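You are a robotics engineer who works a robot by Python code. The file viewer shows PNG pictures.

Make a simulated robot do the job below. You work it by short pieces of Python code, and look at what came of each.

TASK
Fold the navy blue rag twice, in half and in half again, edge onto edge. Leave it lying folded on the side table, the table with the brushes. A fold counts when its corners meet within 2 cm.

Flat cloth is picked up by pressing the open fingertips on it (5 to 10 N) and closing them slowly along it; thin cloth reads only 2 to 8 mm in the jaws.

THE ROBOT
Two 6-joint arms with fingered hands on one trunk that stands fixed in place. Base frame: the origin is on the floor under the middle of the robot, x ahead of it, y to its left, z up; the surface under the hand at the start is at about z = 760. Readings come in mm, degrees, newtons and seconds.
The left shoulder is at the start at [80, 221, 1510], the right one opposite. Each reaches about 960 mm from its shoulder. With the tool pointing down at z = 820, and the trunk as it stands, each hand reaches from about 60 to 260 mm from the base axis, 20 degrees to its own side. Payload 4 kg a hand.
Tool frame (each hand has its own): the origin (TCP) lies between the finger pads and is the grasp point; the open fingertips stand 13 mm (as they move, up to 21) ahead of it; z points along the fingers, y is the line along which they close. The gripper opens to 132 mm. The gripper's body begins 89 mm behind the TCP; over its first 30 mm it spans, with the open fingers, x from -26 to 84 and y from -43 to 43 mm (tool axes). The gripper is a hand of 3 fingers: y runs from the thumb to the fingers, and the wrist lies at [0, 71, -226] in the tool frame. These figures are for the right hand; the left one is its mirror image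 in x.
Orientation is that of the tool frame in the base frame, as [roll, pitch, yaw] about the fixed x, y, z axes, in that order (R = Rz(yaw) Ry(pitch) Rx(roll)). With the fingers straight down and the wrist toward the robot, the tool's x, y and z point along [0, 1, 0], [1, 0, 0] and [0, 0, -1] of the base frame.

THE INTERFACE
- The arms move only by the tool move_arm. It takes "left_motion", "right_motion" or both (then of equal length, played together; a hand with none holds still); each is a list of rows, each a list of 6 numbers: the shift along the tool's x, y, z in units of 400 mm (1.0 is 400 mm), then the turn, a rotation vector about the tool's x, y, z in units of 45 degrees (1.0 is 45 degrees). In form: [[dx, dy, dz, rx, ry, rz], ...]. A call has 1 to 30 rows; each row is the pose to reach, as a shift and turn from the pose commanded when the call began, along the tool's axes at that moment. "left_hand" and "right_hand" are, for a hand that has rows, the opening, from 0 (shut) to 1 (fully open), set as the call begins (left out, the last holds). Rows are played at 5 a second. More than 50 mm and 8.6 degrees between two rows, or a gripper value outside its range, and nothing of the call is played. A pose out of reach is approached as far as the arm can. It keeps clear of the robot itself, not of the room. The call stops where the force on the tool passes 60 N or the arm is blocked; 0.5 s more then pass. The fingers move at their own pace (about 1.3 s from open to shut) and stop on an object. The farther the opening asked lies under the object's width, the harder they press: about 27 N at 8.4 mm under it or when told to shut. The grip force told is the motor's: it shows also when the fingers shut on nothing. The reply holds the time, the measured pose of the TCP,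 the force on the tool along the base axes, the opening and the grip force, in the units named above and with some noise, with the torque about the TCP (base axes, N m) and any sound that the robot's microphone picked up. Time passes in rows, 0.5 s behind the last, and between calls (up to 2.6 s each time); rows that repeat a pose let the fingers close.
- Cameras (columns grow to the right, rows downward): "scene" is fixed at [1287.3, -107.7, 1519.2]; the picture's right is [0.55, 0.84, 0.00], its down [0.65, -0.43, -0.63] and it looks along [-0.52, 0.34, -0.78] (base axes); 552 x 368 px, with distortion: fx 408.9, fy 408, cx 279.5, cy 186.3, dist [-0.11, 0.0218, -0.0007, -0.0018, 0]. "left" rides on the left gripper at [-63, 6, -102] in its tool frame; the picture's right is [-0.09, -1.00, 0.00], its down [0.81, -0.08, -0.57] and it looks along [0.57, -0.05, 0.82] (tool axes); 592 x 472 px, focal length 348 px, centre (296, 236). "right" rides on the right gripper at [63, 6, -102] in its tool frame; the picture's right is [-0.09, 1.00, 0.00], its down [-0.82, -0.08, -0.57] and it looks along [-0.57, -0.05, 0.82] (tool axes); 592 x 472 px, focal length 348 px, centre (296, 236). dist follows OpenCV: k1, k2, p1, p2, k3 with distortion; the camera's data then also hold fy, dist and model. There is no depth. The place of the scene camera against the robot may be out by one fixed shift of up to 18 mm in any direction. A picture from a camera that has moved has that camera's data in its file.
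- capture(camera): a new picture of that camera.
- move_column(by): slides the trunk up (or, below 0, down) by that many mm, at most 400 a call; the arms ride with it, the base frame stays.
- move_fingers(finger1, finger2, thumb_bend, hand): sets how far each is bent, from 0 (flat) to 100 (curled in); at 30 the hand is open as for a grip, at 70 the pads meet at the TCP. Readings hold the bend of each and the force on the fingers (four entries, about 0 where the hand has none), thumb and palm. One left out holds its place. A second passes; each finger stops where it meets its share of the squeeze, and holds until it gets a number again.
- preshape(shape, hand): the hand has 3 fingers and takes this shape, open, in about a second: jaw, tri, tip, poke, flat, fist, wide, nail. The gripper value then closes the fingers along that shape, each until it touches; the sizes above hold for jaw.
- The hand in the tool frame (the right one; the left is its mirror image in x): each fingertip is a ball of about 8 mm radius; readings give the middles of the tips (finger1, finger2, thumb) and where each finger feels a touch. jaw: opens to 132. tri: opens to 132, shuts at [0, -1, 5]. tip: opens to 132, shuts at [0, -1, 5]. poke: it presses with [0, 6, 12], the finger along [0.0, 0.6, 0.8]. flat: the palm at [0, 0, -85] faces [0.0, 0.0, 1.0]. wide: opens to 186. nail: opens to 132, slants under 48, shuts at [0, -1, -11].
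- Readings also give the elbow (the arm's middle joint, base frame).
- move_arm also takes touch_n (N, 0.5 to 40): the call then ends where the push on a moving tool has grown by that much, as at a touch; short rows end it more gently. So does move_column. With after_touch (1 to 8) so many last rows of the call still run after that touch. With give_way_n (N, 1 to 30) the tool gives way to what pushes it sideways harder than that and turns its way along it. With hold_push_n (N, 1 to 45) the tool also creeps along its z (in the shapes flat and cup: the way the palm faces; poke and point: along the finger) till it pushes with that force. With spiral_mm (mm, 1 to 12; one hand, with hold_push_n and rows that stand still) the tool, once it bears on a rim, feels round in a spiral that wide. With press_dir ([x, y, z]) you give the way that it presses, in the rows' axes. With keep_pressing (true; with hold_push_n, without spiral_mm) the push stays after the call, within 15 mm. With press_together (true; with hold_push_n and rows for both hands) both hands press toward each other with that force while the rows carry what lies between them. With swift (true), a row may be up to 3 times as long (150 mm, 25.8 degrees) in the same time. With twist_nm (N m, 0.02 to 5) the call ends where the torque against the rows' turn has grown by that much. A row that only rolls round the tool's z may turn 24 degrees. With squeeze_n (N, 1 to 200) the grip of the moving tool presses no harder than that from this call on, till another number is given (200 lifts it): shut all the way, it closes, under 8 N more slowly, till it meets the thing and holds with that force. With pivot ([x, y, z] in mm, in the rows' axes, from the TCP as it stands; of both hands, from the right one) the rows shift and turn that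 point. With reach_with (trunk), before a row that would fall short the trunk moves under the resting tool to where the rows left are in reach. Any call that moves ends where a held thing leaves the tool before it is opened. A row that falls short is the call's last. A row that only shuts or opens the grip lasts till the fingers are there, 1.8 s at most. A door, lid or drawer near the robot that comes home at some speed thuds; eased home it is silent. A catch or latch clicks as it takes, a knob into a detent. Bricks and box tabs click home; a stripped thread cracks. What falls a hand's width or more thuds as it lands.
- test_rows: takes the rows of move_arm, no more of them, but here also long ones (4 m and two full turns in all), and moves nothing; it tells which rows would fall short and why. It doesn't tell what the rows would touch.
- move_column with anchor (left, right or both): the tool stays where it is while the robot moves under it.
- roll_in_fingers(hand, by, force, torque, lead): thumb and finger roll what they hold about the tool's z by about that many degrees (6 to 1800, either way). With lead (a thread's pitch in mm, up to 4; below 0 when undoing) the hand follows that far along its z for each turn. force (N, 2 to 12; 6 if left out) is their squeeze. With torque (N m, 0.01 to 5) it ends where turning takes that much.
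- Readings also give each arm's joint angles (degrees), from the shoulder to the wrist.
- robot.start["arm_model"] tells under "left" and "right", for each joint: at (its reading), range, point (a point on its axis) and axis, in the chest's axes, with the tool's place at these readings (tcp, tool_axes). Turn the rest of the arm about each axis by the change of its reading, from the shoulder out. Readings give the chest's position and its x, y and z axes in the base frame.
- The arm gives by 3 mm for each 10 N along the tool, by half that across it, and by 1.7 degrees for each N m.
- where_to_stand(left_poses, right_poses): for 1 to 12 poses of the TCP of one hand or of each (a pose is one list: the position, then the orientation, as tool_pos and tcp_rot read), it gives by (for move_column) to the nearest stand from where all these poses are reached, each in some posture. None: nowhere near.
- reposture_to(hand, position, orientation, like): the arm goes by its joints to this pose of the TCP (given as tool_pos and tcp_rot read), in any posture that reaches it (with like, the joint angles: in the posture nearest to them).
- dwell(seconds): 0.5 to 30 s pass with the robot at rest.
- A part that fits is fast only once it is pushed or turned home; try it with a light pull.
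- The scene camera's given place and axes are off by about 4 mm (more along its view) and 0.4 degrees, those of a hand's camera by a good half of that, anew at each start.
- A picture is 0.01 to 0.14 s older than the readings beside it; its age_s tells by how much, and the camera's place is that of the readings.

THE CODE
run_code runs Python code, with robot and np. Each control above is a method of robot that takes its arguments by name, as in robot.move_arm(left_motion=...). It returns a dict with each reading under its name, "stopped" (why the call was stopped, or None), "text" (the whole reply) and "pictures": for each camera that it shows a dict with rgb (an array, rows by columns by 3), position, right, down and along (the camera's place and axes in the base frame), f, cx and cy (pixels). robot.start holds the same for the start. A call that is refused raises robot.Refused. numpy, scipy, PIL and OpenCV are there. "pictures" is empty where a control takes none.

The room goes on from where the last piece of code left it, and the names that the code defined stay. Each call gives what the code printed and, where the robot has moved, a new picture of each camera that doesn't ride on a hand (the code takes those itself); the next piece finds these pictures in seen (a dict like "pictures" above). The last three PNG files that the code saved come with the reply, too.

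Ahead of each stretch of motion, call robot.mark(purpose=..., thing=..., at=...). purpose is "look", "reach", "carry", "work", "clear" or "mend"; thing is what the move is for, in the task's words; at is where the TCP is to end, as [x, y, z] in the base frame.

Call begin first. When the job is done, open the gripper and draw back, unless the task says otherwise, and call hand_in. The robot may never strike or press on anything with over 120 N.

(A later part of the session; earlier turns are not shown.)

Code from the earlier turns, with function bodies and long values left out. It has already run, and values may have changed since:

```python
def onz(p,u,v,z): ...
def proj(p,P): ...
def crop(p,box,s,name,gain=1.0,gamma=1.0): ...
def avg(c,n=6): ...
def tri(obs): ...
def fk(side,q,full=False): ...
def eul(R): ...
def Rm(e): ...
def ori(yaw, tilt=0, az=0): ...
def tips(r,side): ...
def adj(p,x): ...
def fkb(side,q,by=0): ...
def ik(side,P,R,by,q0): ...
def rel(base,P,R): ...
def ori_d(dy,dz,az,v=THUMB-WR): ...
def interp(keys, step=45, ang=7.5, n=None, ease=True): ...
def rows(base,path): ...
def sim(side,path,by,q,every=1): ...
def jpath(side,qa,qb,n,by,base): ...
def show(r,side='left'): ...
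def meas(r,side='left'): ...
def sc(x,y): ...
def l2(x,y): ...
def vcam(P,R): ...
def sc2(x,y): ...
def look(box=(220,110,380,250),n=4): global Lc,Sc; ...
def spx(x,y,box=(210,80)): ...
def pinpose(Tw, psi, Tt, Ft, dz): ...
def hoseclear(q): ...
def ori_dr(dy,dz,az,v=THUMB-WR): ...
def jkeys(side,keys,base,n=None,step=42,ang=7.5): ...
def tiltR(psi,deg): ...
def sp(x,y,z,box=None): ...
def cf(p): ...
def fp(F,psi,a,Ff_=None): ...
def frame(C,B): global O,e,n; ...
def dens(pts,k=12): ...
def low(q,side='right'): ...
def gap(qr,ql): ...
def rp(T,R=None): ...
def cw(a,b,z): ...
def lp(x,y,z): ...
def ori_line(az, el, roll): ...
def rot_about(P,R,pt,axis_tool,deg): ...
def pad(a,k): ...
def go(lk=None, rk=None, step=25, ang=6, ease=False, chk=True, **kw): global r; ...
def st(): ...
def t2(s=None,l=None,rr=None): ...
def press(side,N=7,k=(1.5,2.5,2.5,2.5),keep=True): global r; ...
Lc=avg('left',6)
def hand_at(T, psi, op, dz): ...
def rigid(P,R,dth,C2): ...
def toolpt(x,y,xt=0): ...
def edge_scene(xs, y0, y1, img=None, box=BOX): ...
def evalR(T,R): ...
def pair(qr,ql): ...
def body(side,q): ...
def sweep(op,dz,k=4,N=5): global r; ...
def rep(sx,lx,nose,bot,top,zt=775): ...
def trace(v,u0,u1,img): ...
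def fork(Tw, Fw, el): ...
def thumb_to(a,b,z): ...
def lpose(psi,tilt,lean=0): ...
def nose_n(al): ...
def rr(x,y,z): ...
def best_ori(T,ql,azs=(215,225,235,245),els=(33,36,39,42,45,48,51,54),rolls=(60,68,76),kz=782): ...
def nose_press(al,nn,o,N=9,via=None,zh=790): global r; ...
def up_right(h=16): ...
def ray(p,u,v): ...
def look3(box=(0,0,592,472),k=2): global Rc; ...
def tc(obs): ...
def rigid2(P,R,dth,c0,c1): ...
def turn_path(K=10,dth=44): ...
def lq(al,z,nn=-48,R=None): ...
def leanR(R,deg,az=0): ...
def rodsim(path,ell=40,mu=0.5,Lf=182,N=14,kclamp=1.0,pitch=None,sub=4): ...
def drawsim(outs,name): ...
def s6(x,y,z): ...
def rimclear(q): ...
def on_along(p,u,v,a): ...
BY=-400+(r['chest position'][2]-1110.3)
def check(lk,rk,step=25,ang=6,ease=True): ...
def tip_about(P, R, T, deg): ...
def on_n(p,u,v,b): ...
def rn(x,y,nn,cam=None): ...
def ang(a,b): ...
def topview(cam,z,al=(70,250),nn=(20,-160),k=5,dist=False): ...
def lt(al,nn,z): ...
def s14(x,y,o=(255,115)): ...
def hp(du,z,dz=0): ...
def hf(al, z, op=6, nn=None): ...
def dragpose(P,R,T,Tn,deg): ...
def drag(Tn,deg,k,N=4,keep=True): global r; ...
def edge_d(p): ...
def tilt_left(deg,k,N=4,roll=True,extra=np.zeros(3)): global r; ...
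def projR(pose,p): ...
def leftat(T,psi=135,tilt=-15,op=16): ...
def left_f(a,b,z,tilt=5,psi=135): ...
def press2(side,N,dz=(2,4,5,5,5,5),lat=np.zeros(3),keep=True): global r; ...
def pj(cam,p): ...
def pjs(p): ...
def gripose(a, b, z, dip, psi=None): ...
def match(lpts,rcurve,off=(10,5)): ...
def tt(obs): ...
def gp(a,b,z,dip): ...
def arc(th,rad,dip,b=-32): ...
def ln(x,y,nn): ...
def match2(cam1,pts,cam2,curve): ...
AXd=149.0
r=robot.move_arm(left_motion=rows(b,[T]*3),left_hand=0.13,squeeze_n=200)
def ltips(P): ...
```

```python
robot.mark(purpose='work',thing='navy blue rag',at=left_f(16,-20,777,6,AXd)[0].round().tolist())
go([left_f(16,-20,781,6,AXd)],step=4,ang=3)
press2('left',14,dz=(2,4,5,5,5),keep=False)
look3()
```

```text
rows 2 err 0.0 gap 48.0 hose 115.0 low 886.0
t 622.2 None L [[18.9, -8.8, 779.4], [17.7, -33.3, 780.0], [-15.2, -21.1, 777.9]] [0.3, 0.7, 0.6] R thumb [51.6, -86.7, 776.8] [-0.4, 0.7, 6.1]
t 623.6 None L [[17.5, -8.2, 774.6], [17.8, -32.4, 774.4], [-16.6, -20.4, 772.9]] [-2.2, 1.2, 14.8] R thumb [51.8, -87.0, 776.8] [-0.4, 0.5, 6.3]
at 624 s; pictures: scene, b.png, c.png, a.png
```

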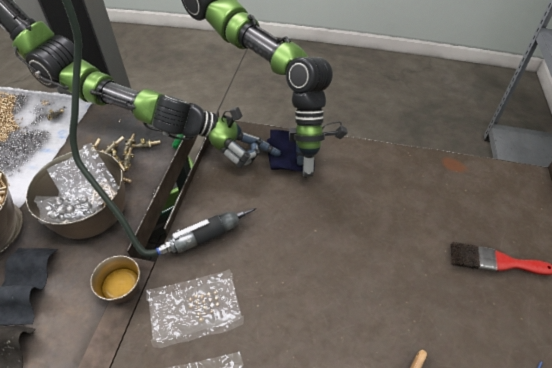

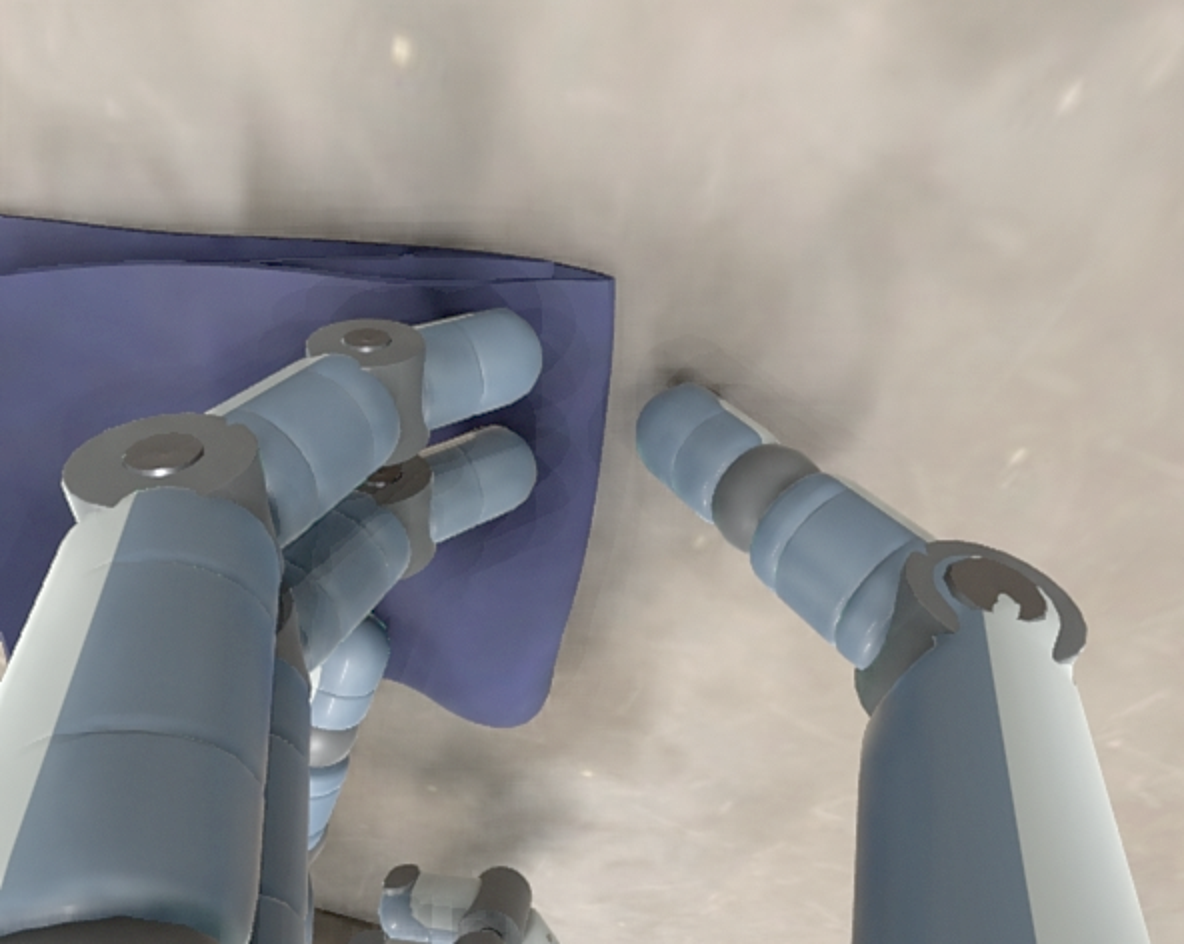

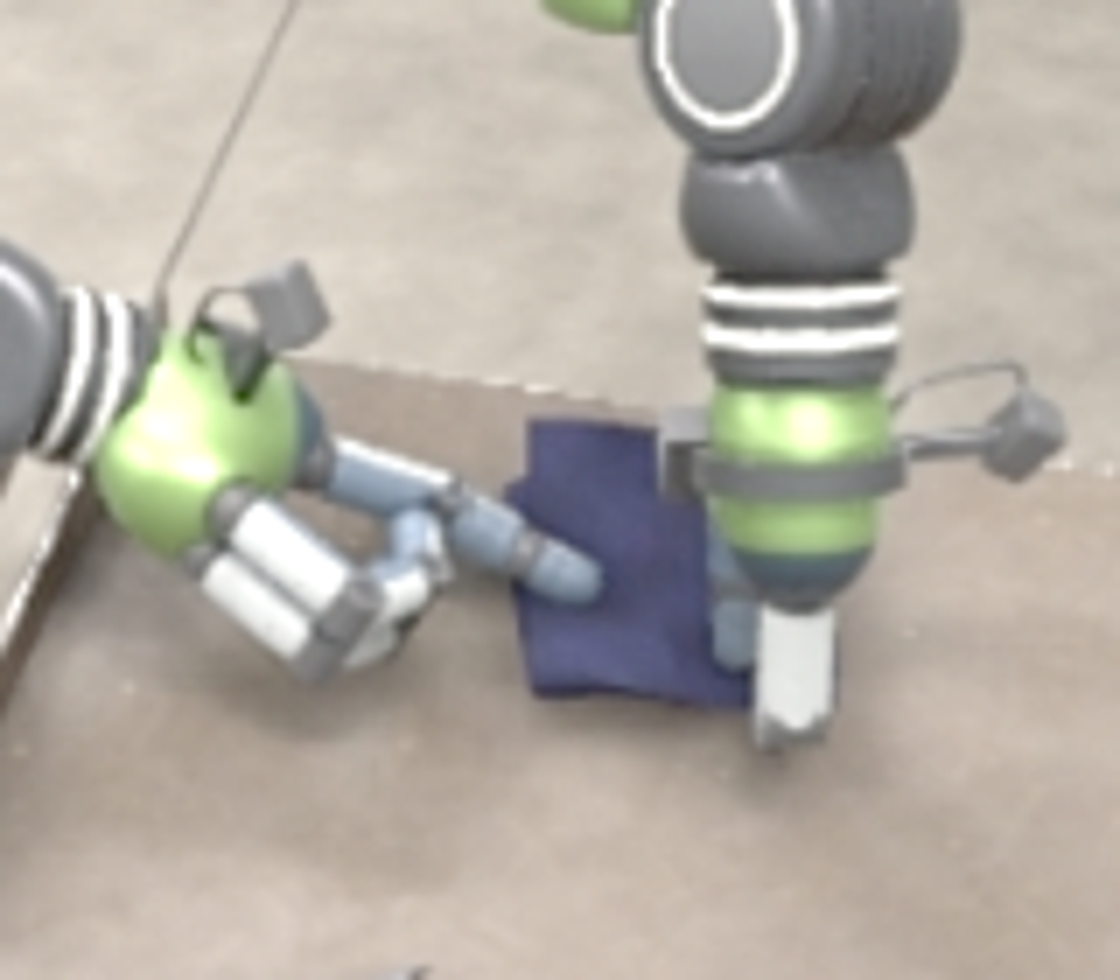

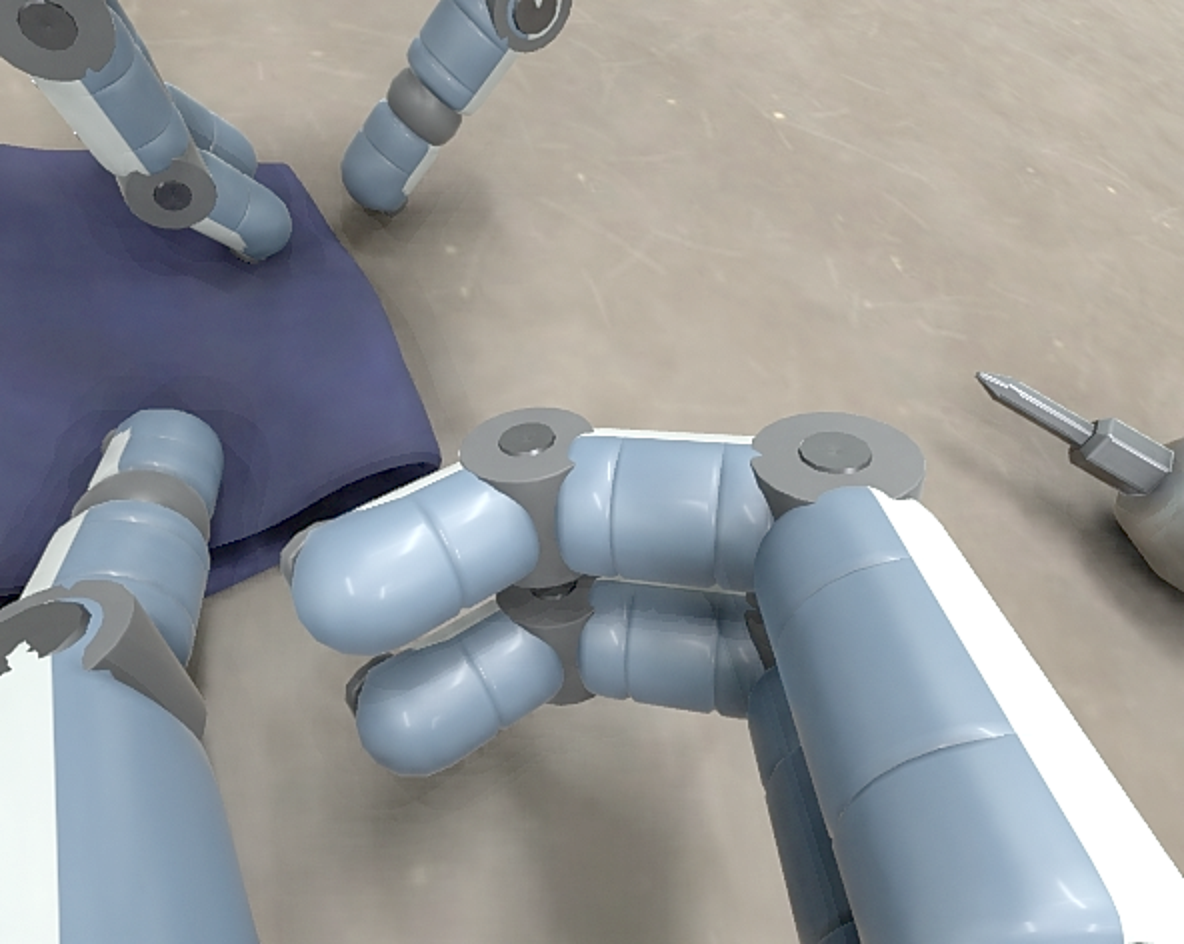

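```python
crop(Lc,(160,100,320,170),7,'b.png',1.7,0.55)
print('outer tip',[lp(615,279,z).tolist() for z in (762,765,768)],'inner tip',[lp(555,266,z).tolist() for z in (763,766)])
print('right view tip',rr(289+9,165+3,765))
print('base edge',[lp(*p,762).tolist() for p in [(0,215),(150,232),(300,238),(450,250),(550,262)]])
print('top edge',[lp(*p,z).tolist() for p,z in [((0,274),795),((150,263),782),((300,268),772),((450,280),768)]])
print('end edge',[lp(0,635,z).tolist() for z in (780,790,800,808)])
print('nose',[lp(*p,z).tolist() for p,z in [((610,380),765),((598,480),767),((575,600),770),((548,700),772)]])
print([cf(sp(x,y,z)).tolist() for x,y,z in [(529,421,800),(600,423,806),(655,428,806)]])
```

```text
outer tip [[-0.5, 0.4, 762.0], [-0.6, 1.4, 765.0], [-0.7, 2.5, 768.0]] inner tip [[10.0, 1.6, 763.0], [9.6, 2.7, 766.0]]
right view tip [1.00e+00 5.00e-01 7.65e+02]
base edge [[112.2, -2.7, 762.0], [83.8, -2.2, 762.0], [55.8, 0.3, 762.0], [28.7, 1.7, 762.0], [11.1, 1.9, 762.0]]
top edge [[82.9, 1.4, 795.0], [70.2, 0.4, 782.0], [51.3, -1.2, 772.0], [27.1, -1.4, 768.0]]
end edge [[137.3, -100.6, 780.0], [123.1, -86.4, 790.0], [108.9, -72.3, 800.0], [97.6, -60.9, 808.0]]
nose [[-1.8, -17.6, 765.0], [-1.9, -39.1, 767.0], [-0.2, -70.4, 770.0], [3.6, -104.3, 772.0]]
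[[108.7, -100.8, 800.0], [100.3, -75.2, 806.0], [97.1, -55.6, 806.0]]
at 624 s; pictures: b.png
```

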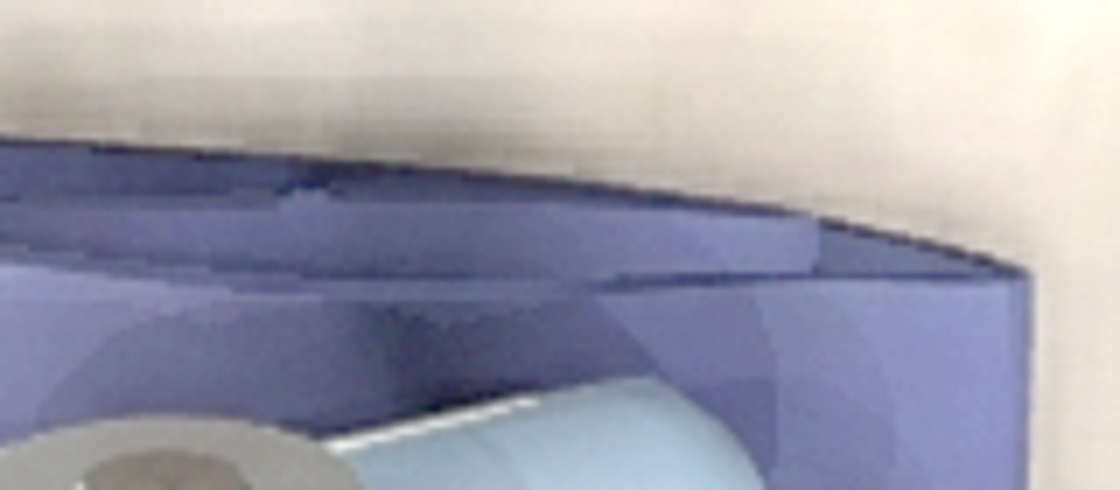

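```python
robot.mark(purpose='work',thing='navy blue rag',at=left_f(-4,-20,806,14,AXd)[0].round().tolist())
go([left_f(14,-20,796,9,AXd),left_f(-4,-20,812,14,AXd)],step=12,ease=True)
look3()
```

```text
rows 6 err 15.8 gap 48.0 hose 116.0 low 886.0
NOT RUN [[  0.   48.  116.  886. ]
 [  0.   49.  116.  886. ]
 [  0.   53.  116.  886. ]
 [  4.3  56.  116.  886. ]
 [ 11.8  57.  116.  886. ]
 [ 15.8  58.  116.  886. ]]
at 624 s; pictures: b.png, c.png, a.png
```

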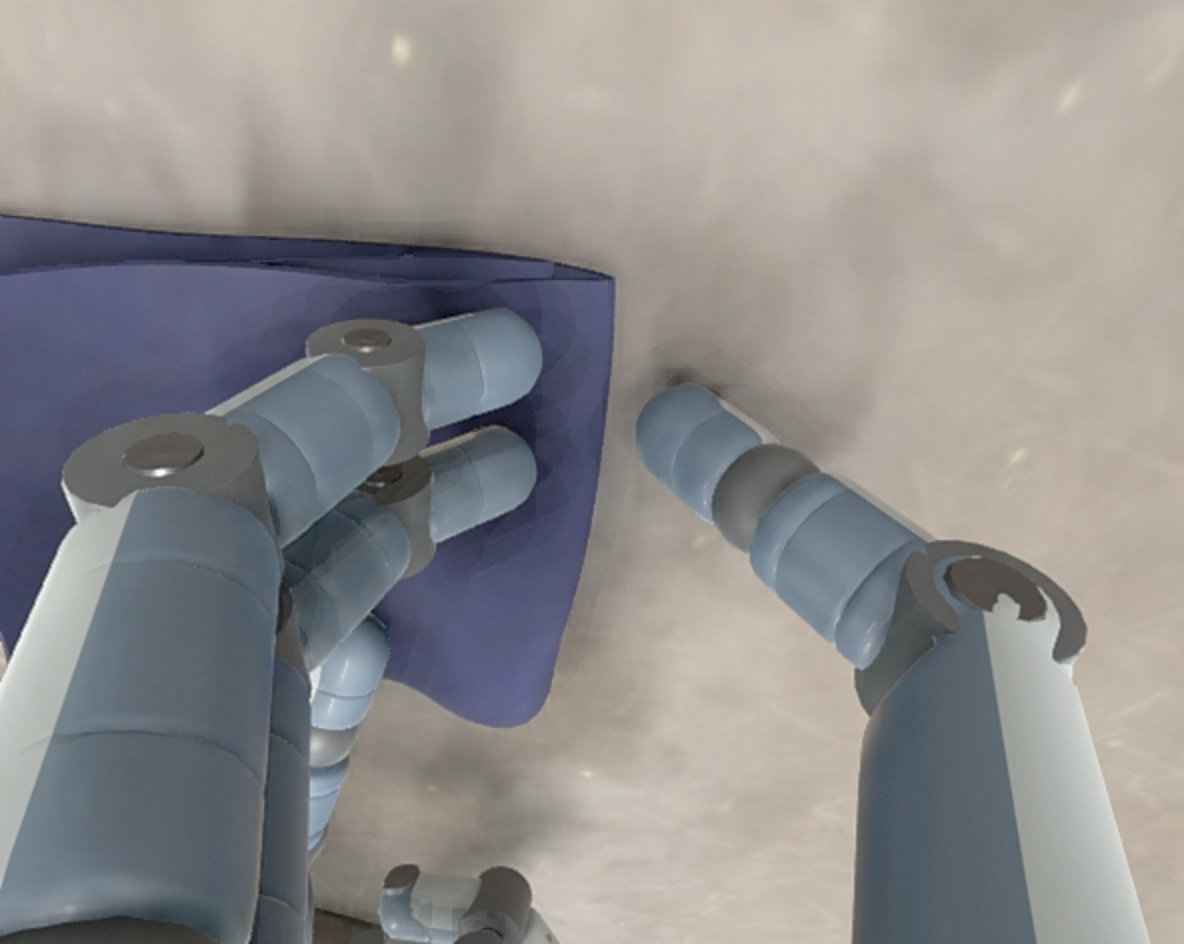

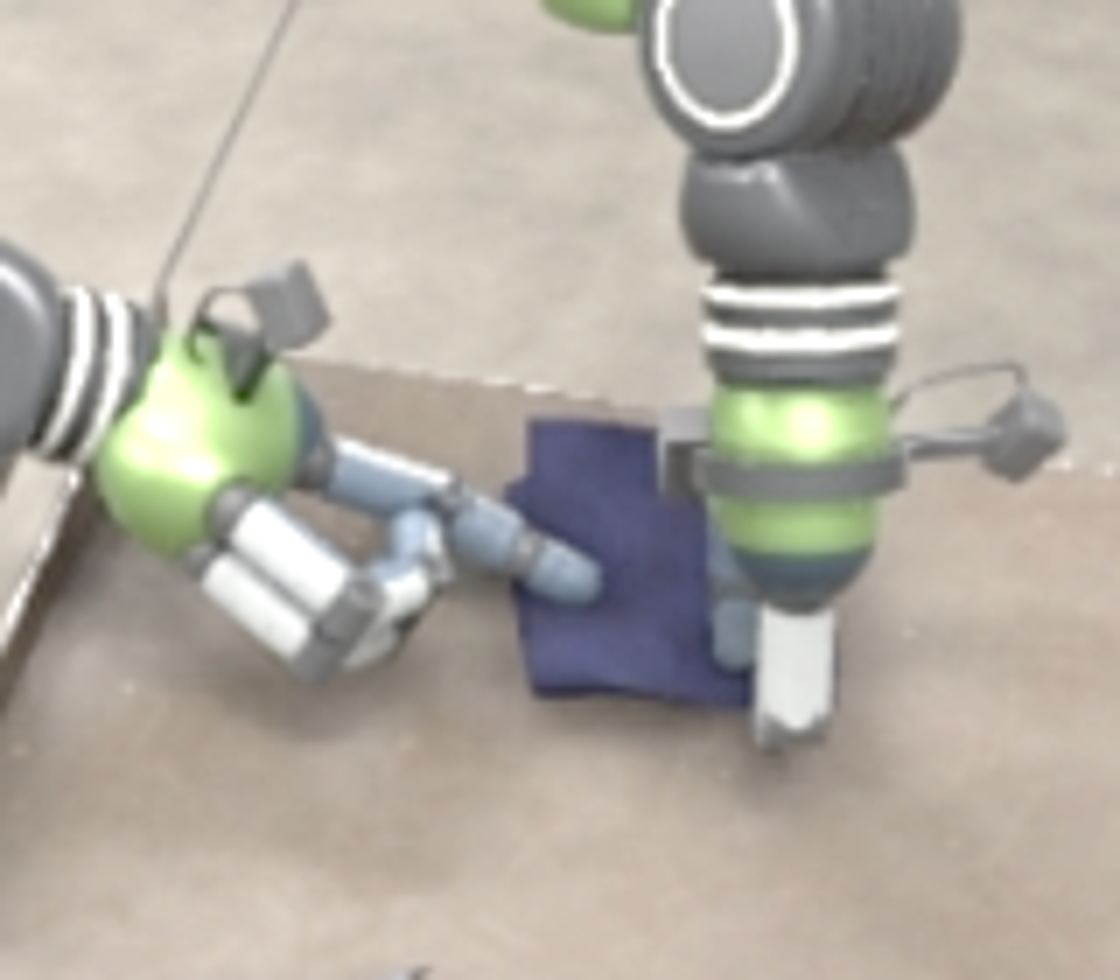

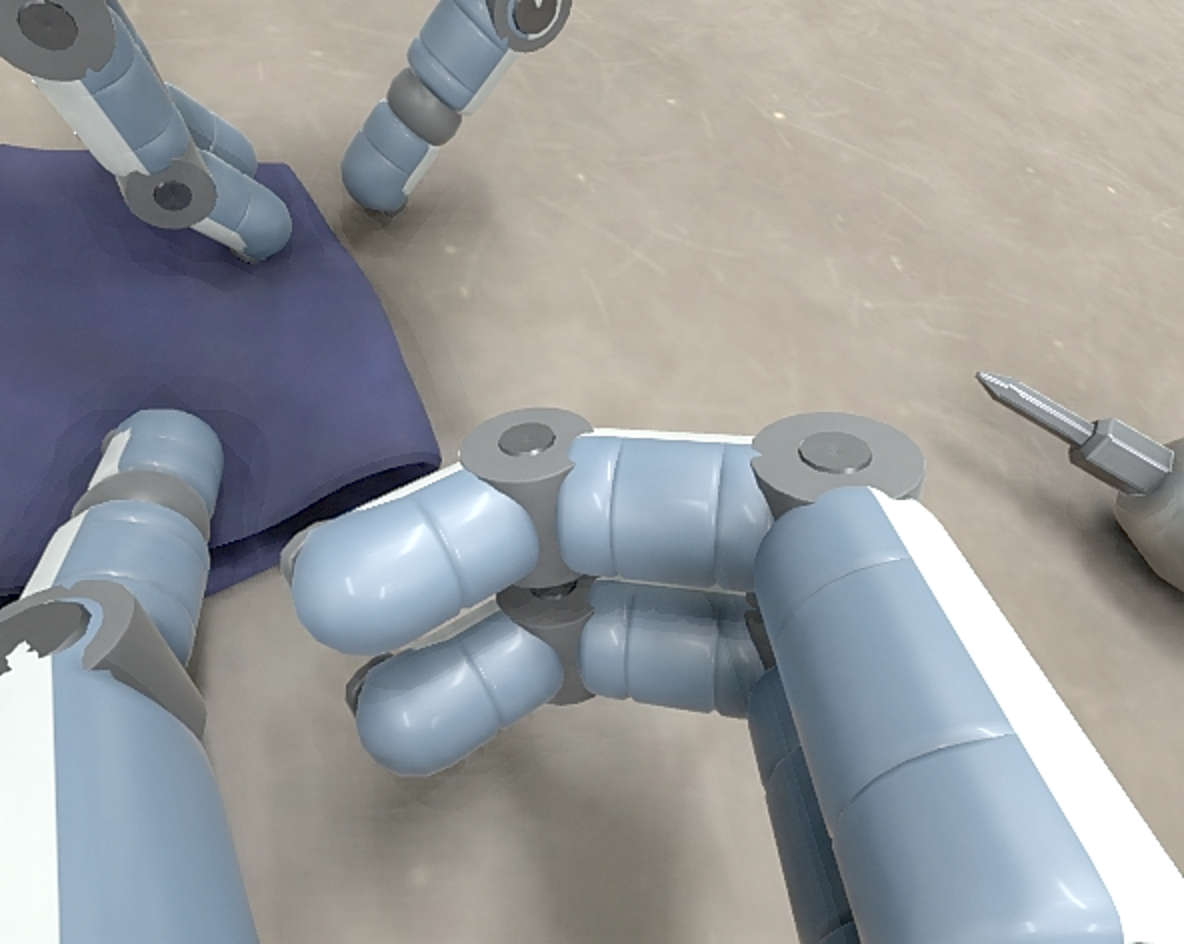

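```python
for T in [left_f(8,-20,812,9,AXd),left_f(-16,-20,775,-10,AXd),left_f(-16,-20,790,-5,AXd)]:
    print(ik('left',*T,BY,np.array(r['left_joint angles']))[1])
robot.mark(purpose='work',thing='navy blue rag',at=left_f(8,-20,812,8,AXd)[0].round().tolist())
go([left_f(16,-20,796,7,AXd),left_f(9,-20,815,8,AXd)],step=12,ease=True)
look3()
```

```text
3.0800633327462e-12
5.181920852691299e-13
5.075088060875142e-13
rows 6 err 0.0 gap 48.0 hose 116.0 low 886.0
t 625.4 None L [[11.7, -6.8, 806.1], [12.2, -31.0, 806.0], [-22.3, -19.3, 803.6]] [0.4, -1.2, 0.0] R thumb [51.6, -86.6, 776.6] [-0.6, -1.0, 5.7]
at 625 s; pictures: scene, b.png, c.png, a.png
```

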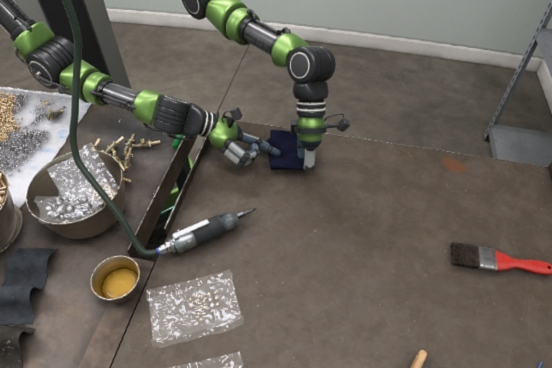

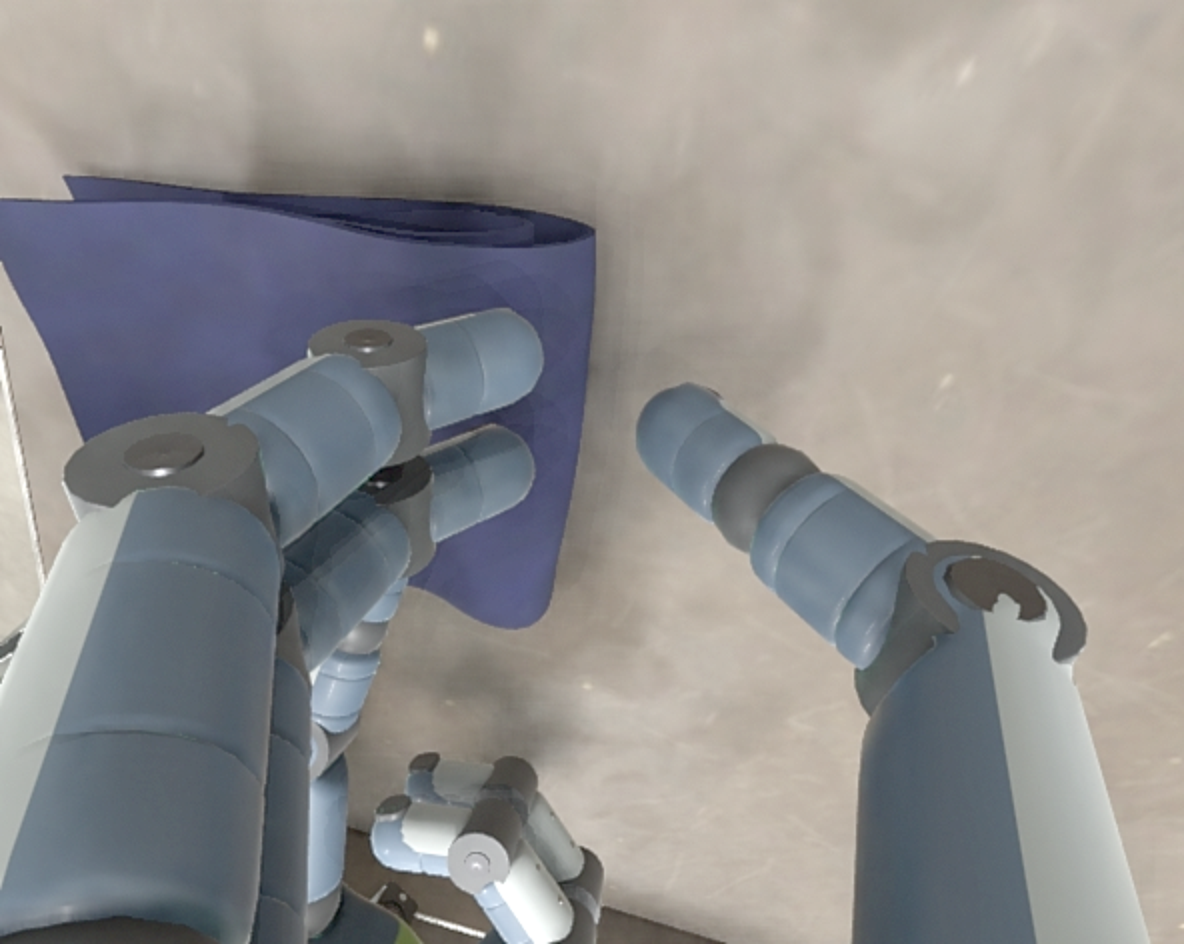

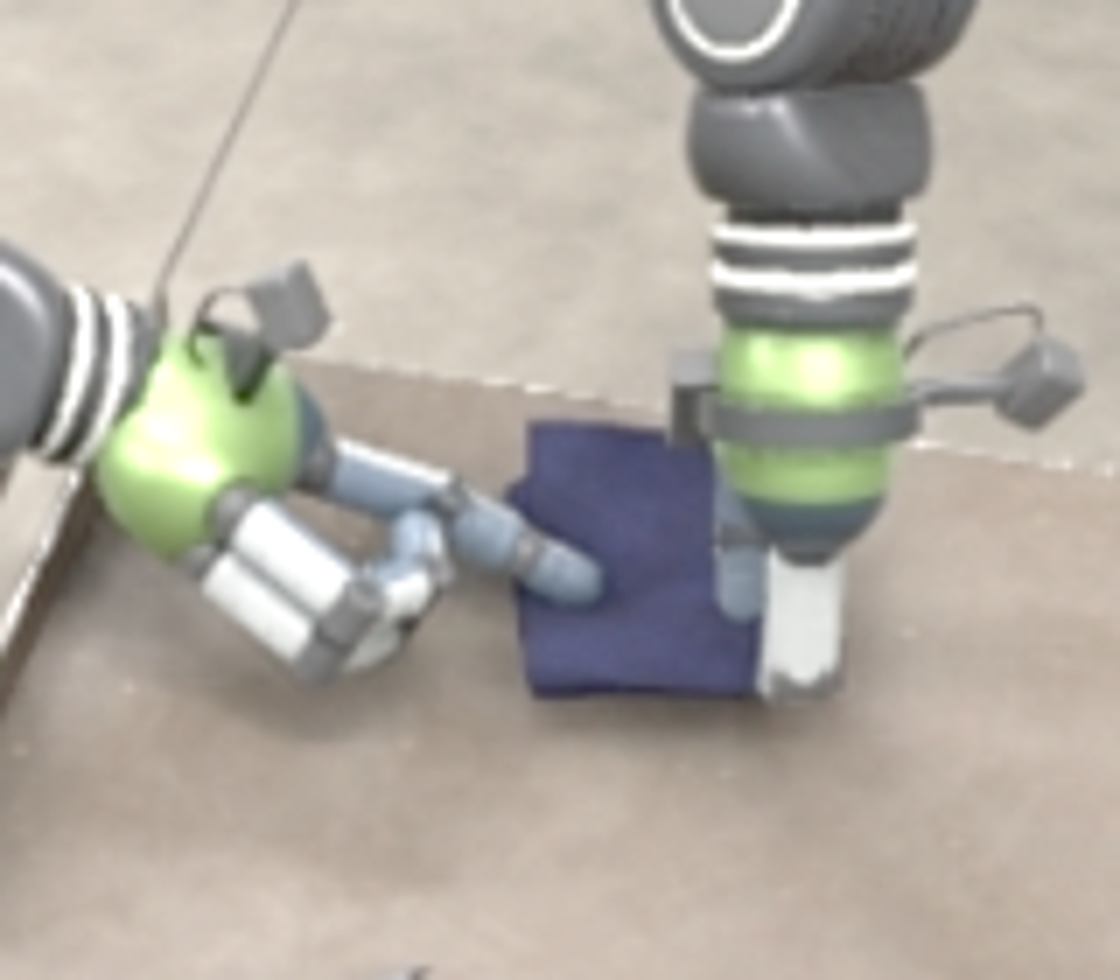

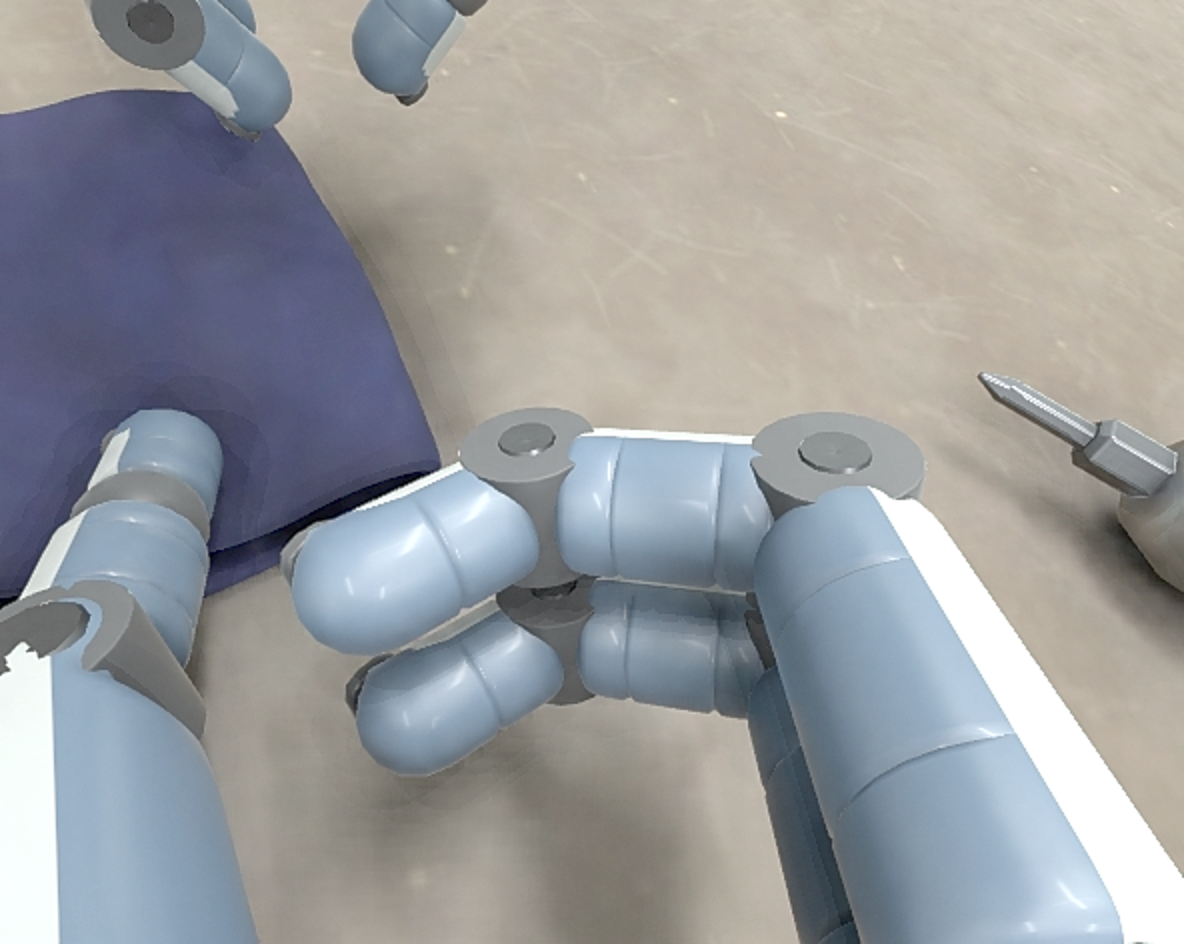

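```python
crop(Lc,(150,85,310,140),7,'b.png',1.7,0.55)
print('B',lp(64,176,763.5))
print('outer tip',[lp(595,232,z).tolist() for z in (768,772,776)],'inner tip',[lp(535,225,z).tolist() for z in (768,772)])
match([(300,212),(340,224),(400,238),(450,245),(500,247),(550,245)],[(0,113),(30,109),(60,102),(90,95),(120,90),(160,89),(200,92),(240,105),(275,128)],off=(9,3))
# corner C from the two edges
print('C',[lp(-25,198,z).tolist() for z in (795,800,805)])
print('nose',[lp(*p,z).tolist() for p,z in [((590,330),772),((578,450),772),((560,560),772),((548,610),772)]])
print('nose r',[rr(x+9,y+3,z).tolist() for x,y,z in [(280,135,774),(320,195,774),(370,290,774),(410,380,774),(438,465,772)]])
```

```text
B [120.5  -1.7 763.5]
outer tip [[1.3, 2.0, 768.0], [0.9, 3.2, 772.0], [0.5, 4.3, 776.0]] inner tip [[13.7, 1.9, 768.0], [13.0, 3.0, 772.0]]
(300, 212) [ 54.6   3.9 785.5] 0.8
(340, 224) [ 46.4   3.2 787. ] 0.5
(400, 238) [ 34.5   2.5 788.5] 1.2
(450, 245) [ 25.4   2.3 788. ] 1.1
(500, 247) [ 16.6   2.4 786. ] 0.3
(550, 245) [  8.2   2.3 781. ] 0.6
C [[111.1, 2.0, 795.0], [105.8, 3.8, 800.0], [100.4, 5.6, 805.0]]
nose [[0.1, -17.5, 772.0], [0.4, -48.5, 772.0], [2.7, -84.6, 772.0], [5.0, -104.4, 772.0]]
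nose r [[1.4, 0.3, 774.0], [-0.0, -24.1, 774.0], [0.8, -57.5, 774.0], [2.9, -84.6, 774.0], [5.9, -105.3, 772.0]]
at 625 s; pictures: b.png
```

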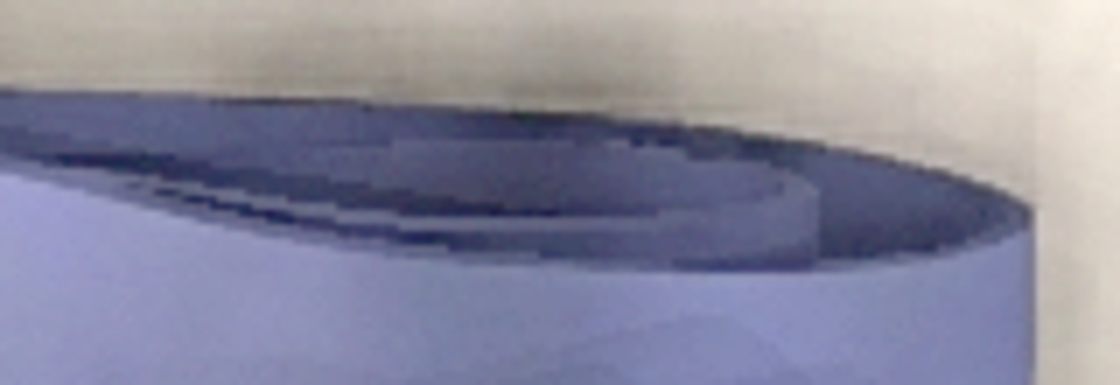

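```python
robot.mark(purpose='work',thing='navy blue rag',at=left_f(0,-18,774.5,-3,AXd)[0].round().tolist())
go([left_f(-8,-19,800,2,AXd),left_f(-15,-18,784,-3,AXd),left_f(-12,-18,775,-3,AXd)],step=10,ease=True)
go([left_f(0,-18,775,-3,AXd)],step=3)
look3()
```

```text
rows 7 err 0.0 gap 59.0 hose 115.0 low 886.0
t 627.4 None L [[-9.0, -6.1, 775.0], [-8.7, -30.3, 774.7], [-43.0, -18.5, 778.4]] [0.0, -0.3, -0.9] R thumb [51.7, -86.7, 776.6] [0.2, 0.4, 6.1]
rows 4 err 0.0 gap 56.0 hose 115.0 low 885.0
t 629.3 None L [[1.7, -5.0, 774.5], [0.0, -29.4, 775.5], [-32.2, -17.3, 778.4]] [0.4, -0.6, 0.5] R thumb [51.7, -86.7, 776.6] [-0.3, -0.8, 6.6]
at 629 s; pictures: scene, b.png, c.png, a.png
```

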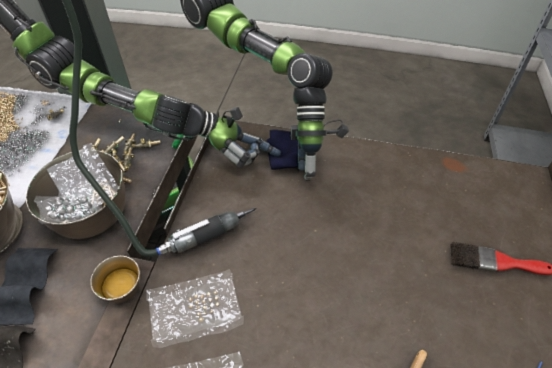

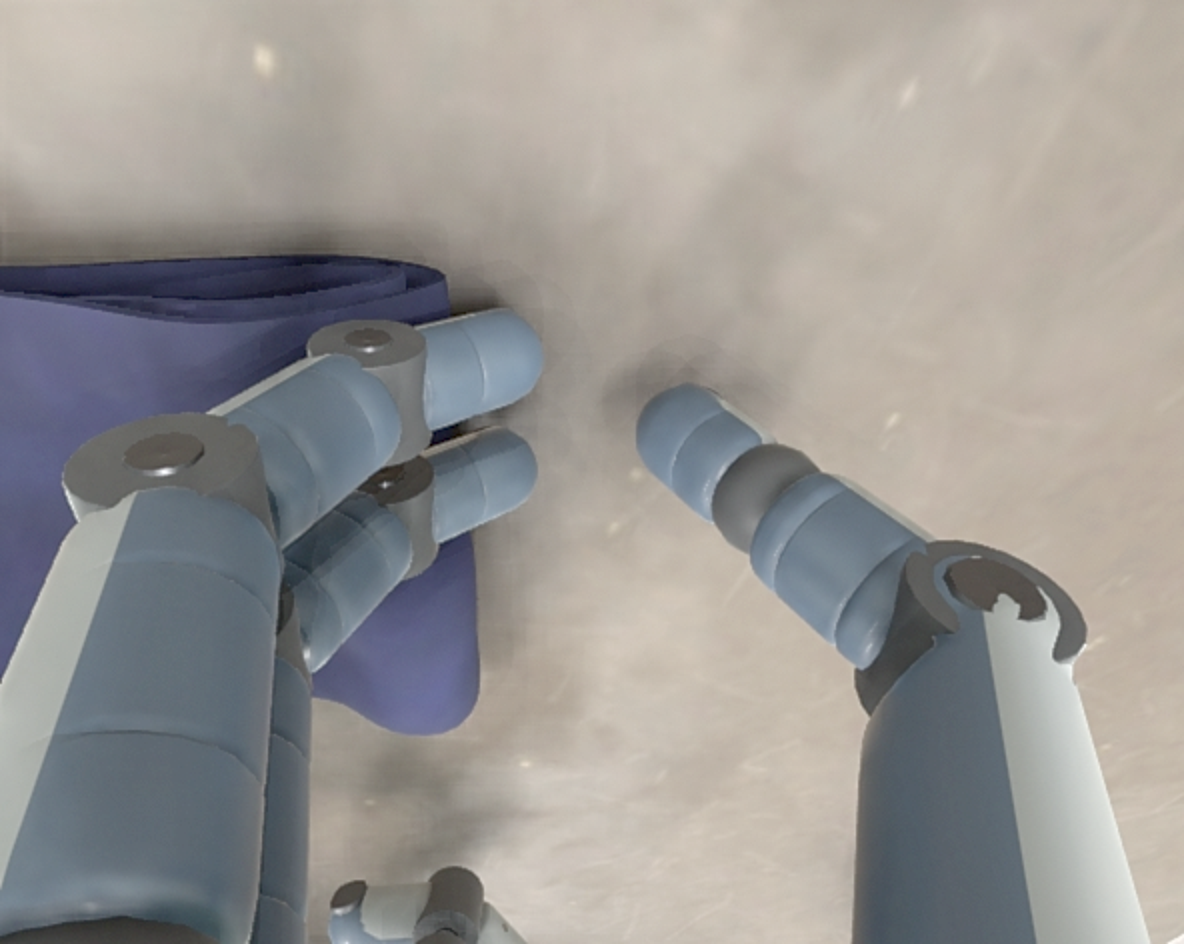

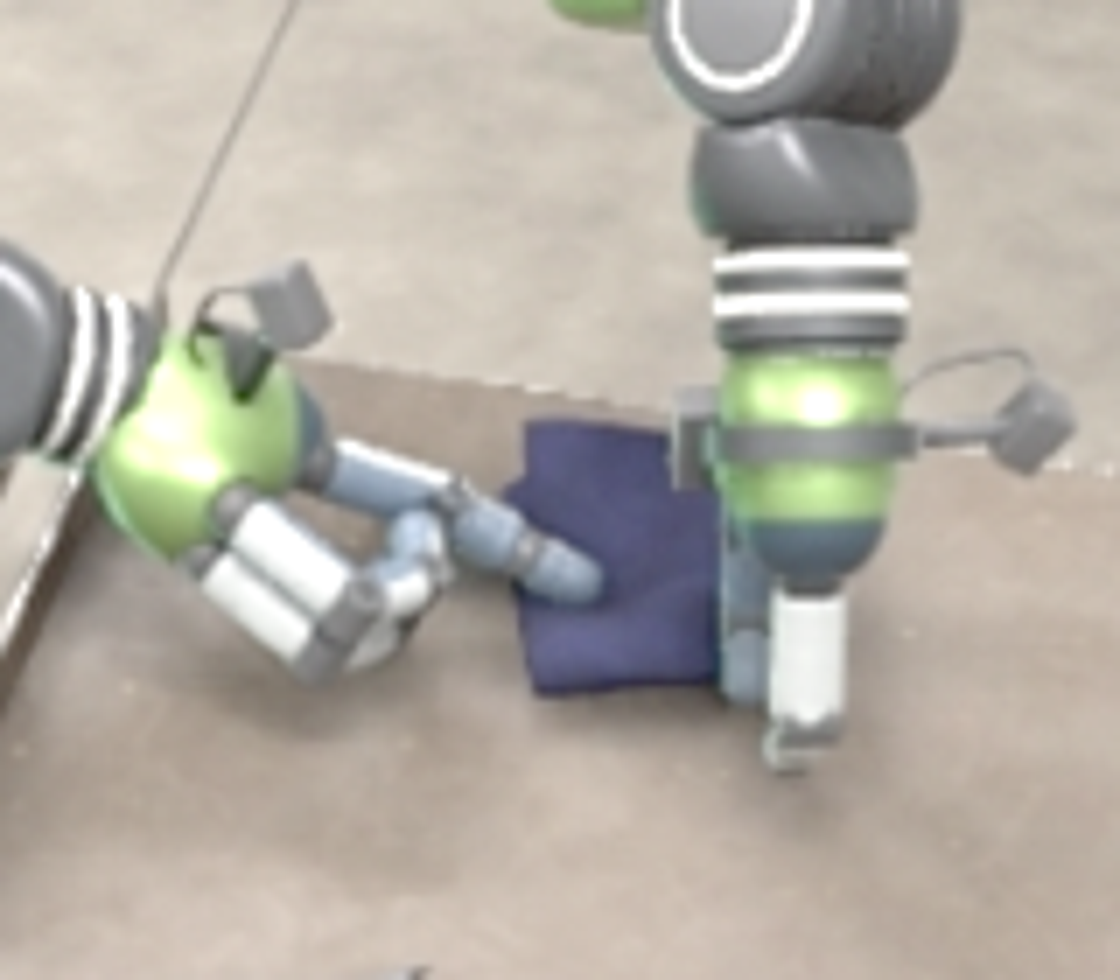

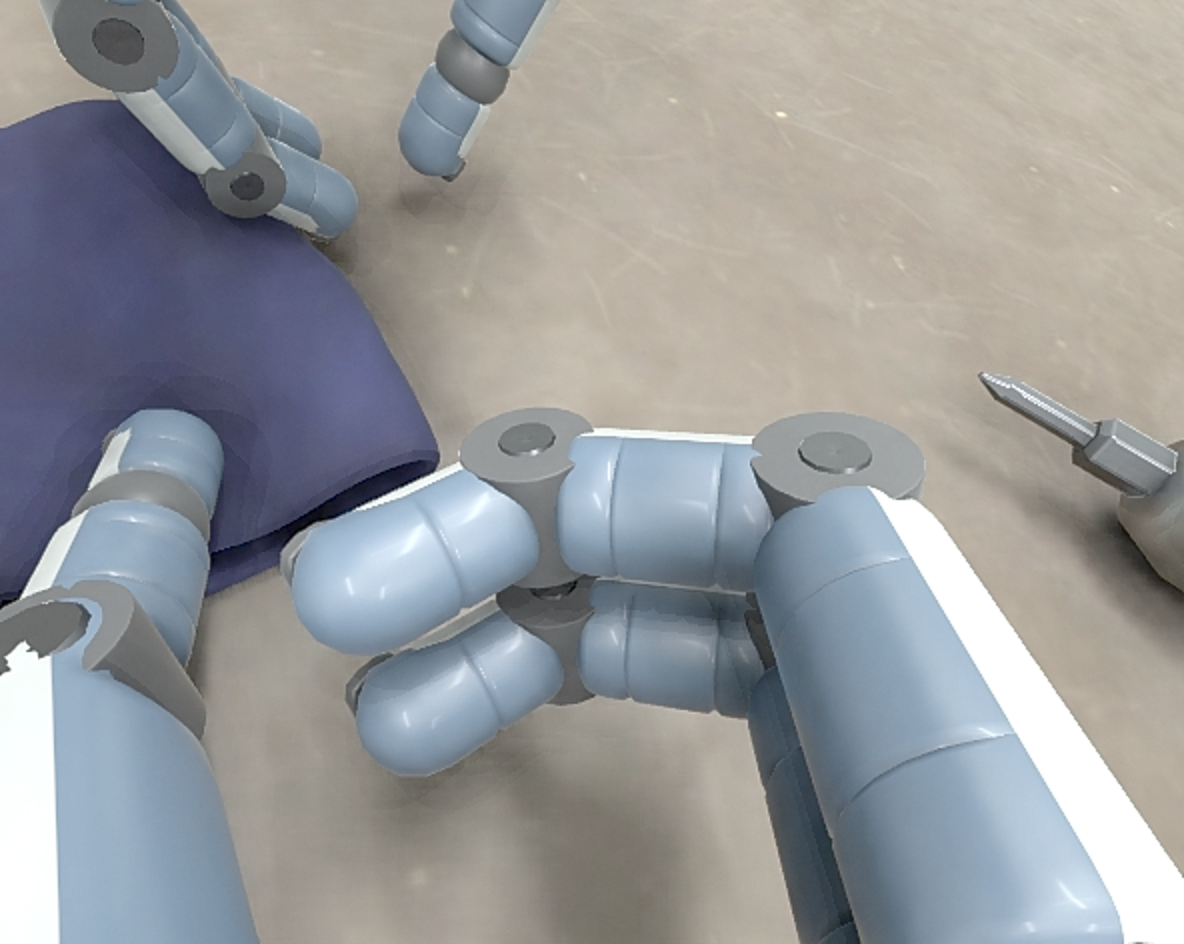

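```python
crop(Lc,(0,110,260,190),4,'b.png',1.7,0.55)
print('outer tip',[lp(447,281,z).tolist() for z in (768,772,776)],'inner tip',[lp(406,272,z).tolist() for z in (768,772)])
print('base edge',[lp(*p,762).tolist() for p in [(0,266),(100,263),(200,259),(300,255),(370,258)]])
match([(50,297),(100,308),(150,317),(200,322),(250,320),(300,313)],[(0,127),(30,115),(60,105),(90,100),(120,101),(160,108),(200,125)],off=(9,3))
print('nose',[lp(*p,z).tolist() for p,z in [((472,535),772),((478,600),772),((479,690),772)]])
print([cf(sp(x,y,z)).tolist() for x,y,z in [(526,422,800),(600,424,806),(665,430,806)]])
```

```text
outer tip [[8.8, 4.0, 768.0], [8.3, 5.5, 772.0], [7.8, 7.0, 776.0]] inner tip [[15.4, 5.0, 768.0], [14.6, 6.5, 772.0]]
base edge [[82.8, -1.0, 762.0], [66.7, 0.7, 762.0], [50.3, 2.6, 762.0], [33.9, 4.4, 762.0], [22.3, 4.8, 762.0]]
(50, 297) [ 61.9   3.6 783.5] 21.0
(100, 308) [ 55.    2.8 784.5] 1.0
(150, 317) [ 47.8   2.6 786. ] 1.0
(200, 322) [ 40.7   2.8 787. ] 0.7
(250, 320) [ 34.2   3.1 786. ] 1.0
(300, 313) [ 28.    3.5 783.5] 0.8
nose [[4.8, -47.7, 772.0], [3.7, -66.4, 772.0], [3.5, -97.7, 772.0]]
[[108.1, -101.8, 800.0], [99.8, -75.3, 806.0], [95.9, -52.0, 806.0]]
at 629 s; pictures: b.png
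```

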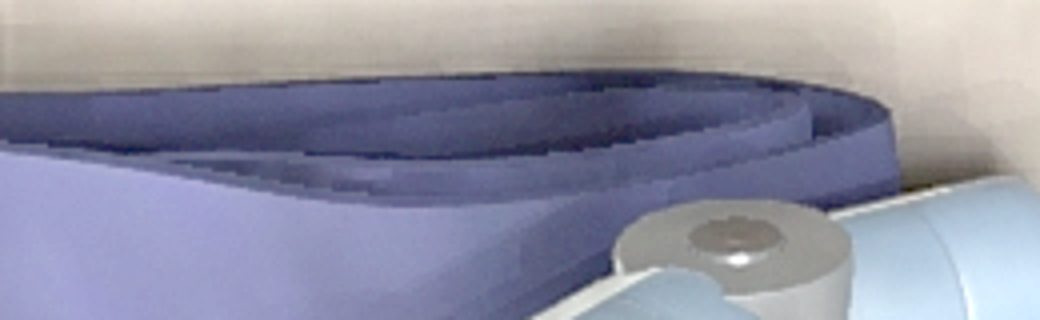

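```python
robot.mark(purpose='work',thing='navy blue rag',at=left_f(14,-17,779,2,AXd)[0].round().tolist())
go([left_f(4,-17.5,777,-2,AXd),left_f(9,-17,779,0,AXd),left_f(14,-17,779.5,3,AXd)],step=3,ang=2)
look3()
```

```text
rows 5 err 0.0 gap 52.0 hose 115.0 low 886.0
t 630.8 None L [[15.6, -5.6, 779.2], [15.8, -28.8, 777.9], [-17.6, -17.2, 778.7]] [0.8, -0.4, -0.2] R thumb [51.7, -86.7, 776.6] [-1.1, 0.7, 7.0]
at 631 s; pictures: scene, b.png, c.png, a.png
```

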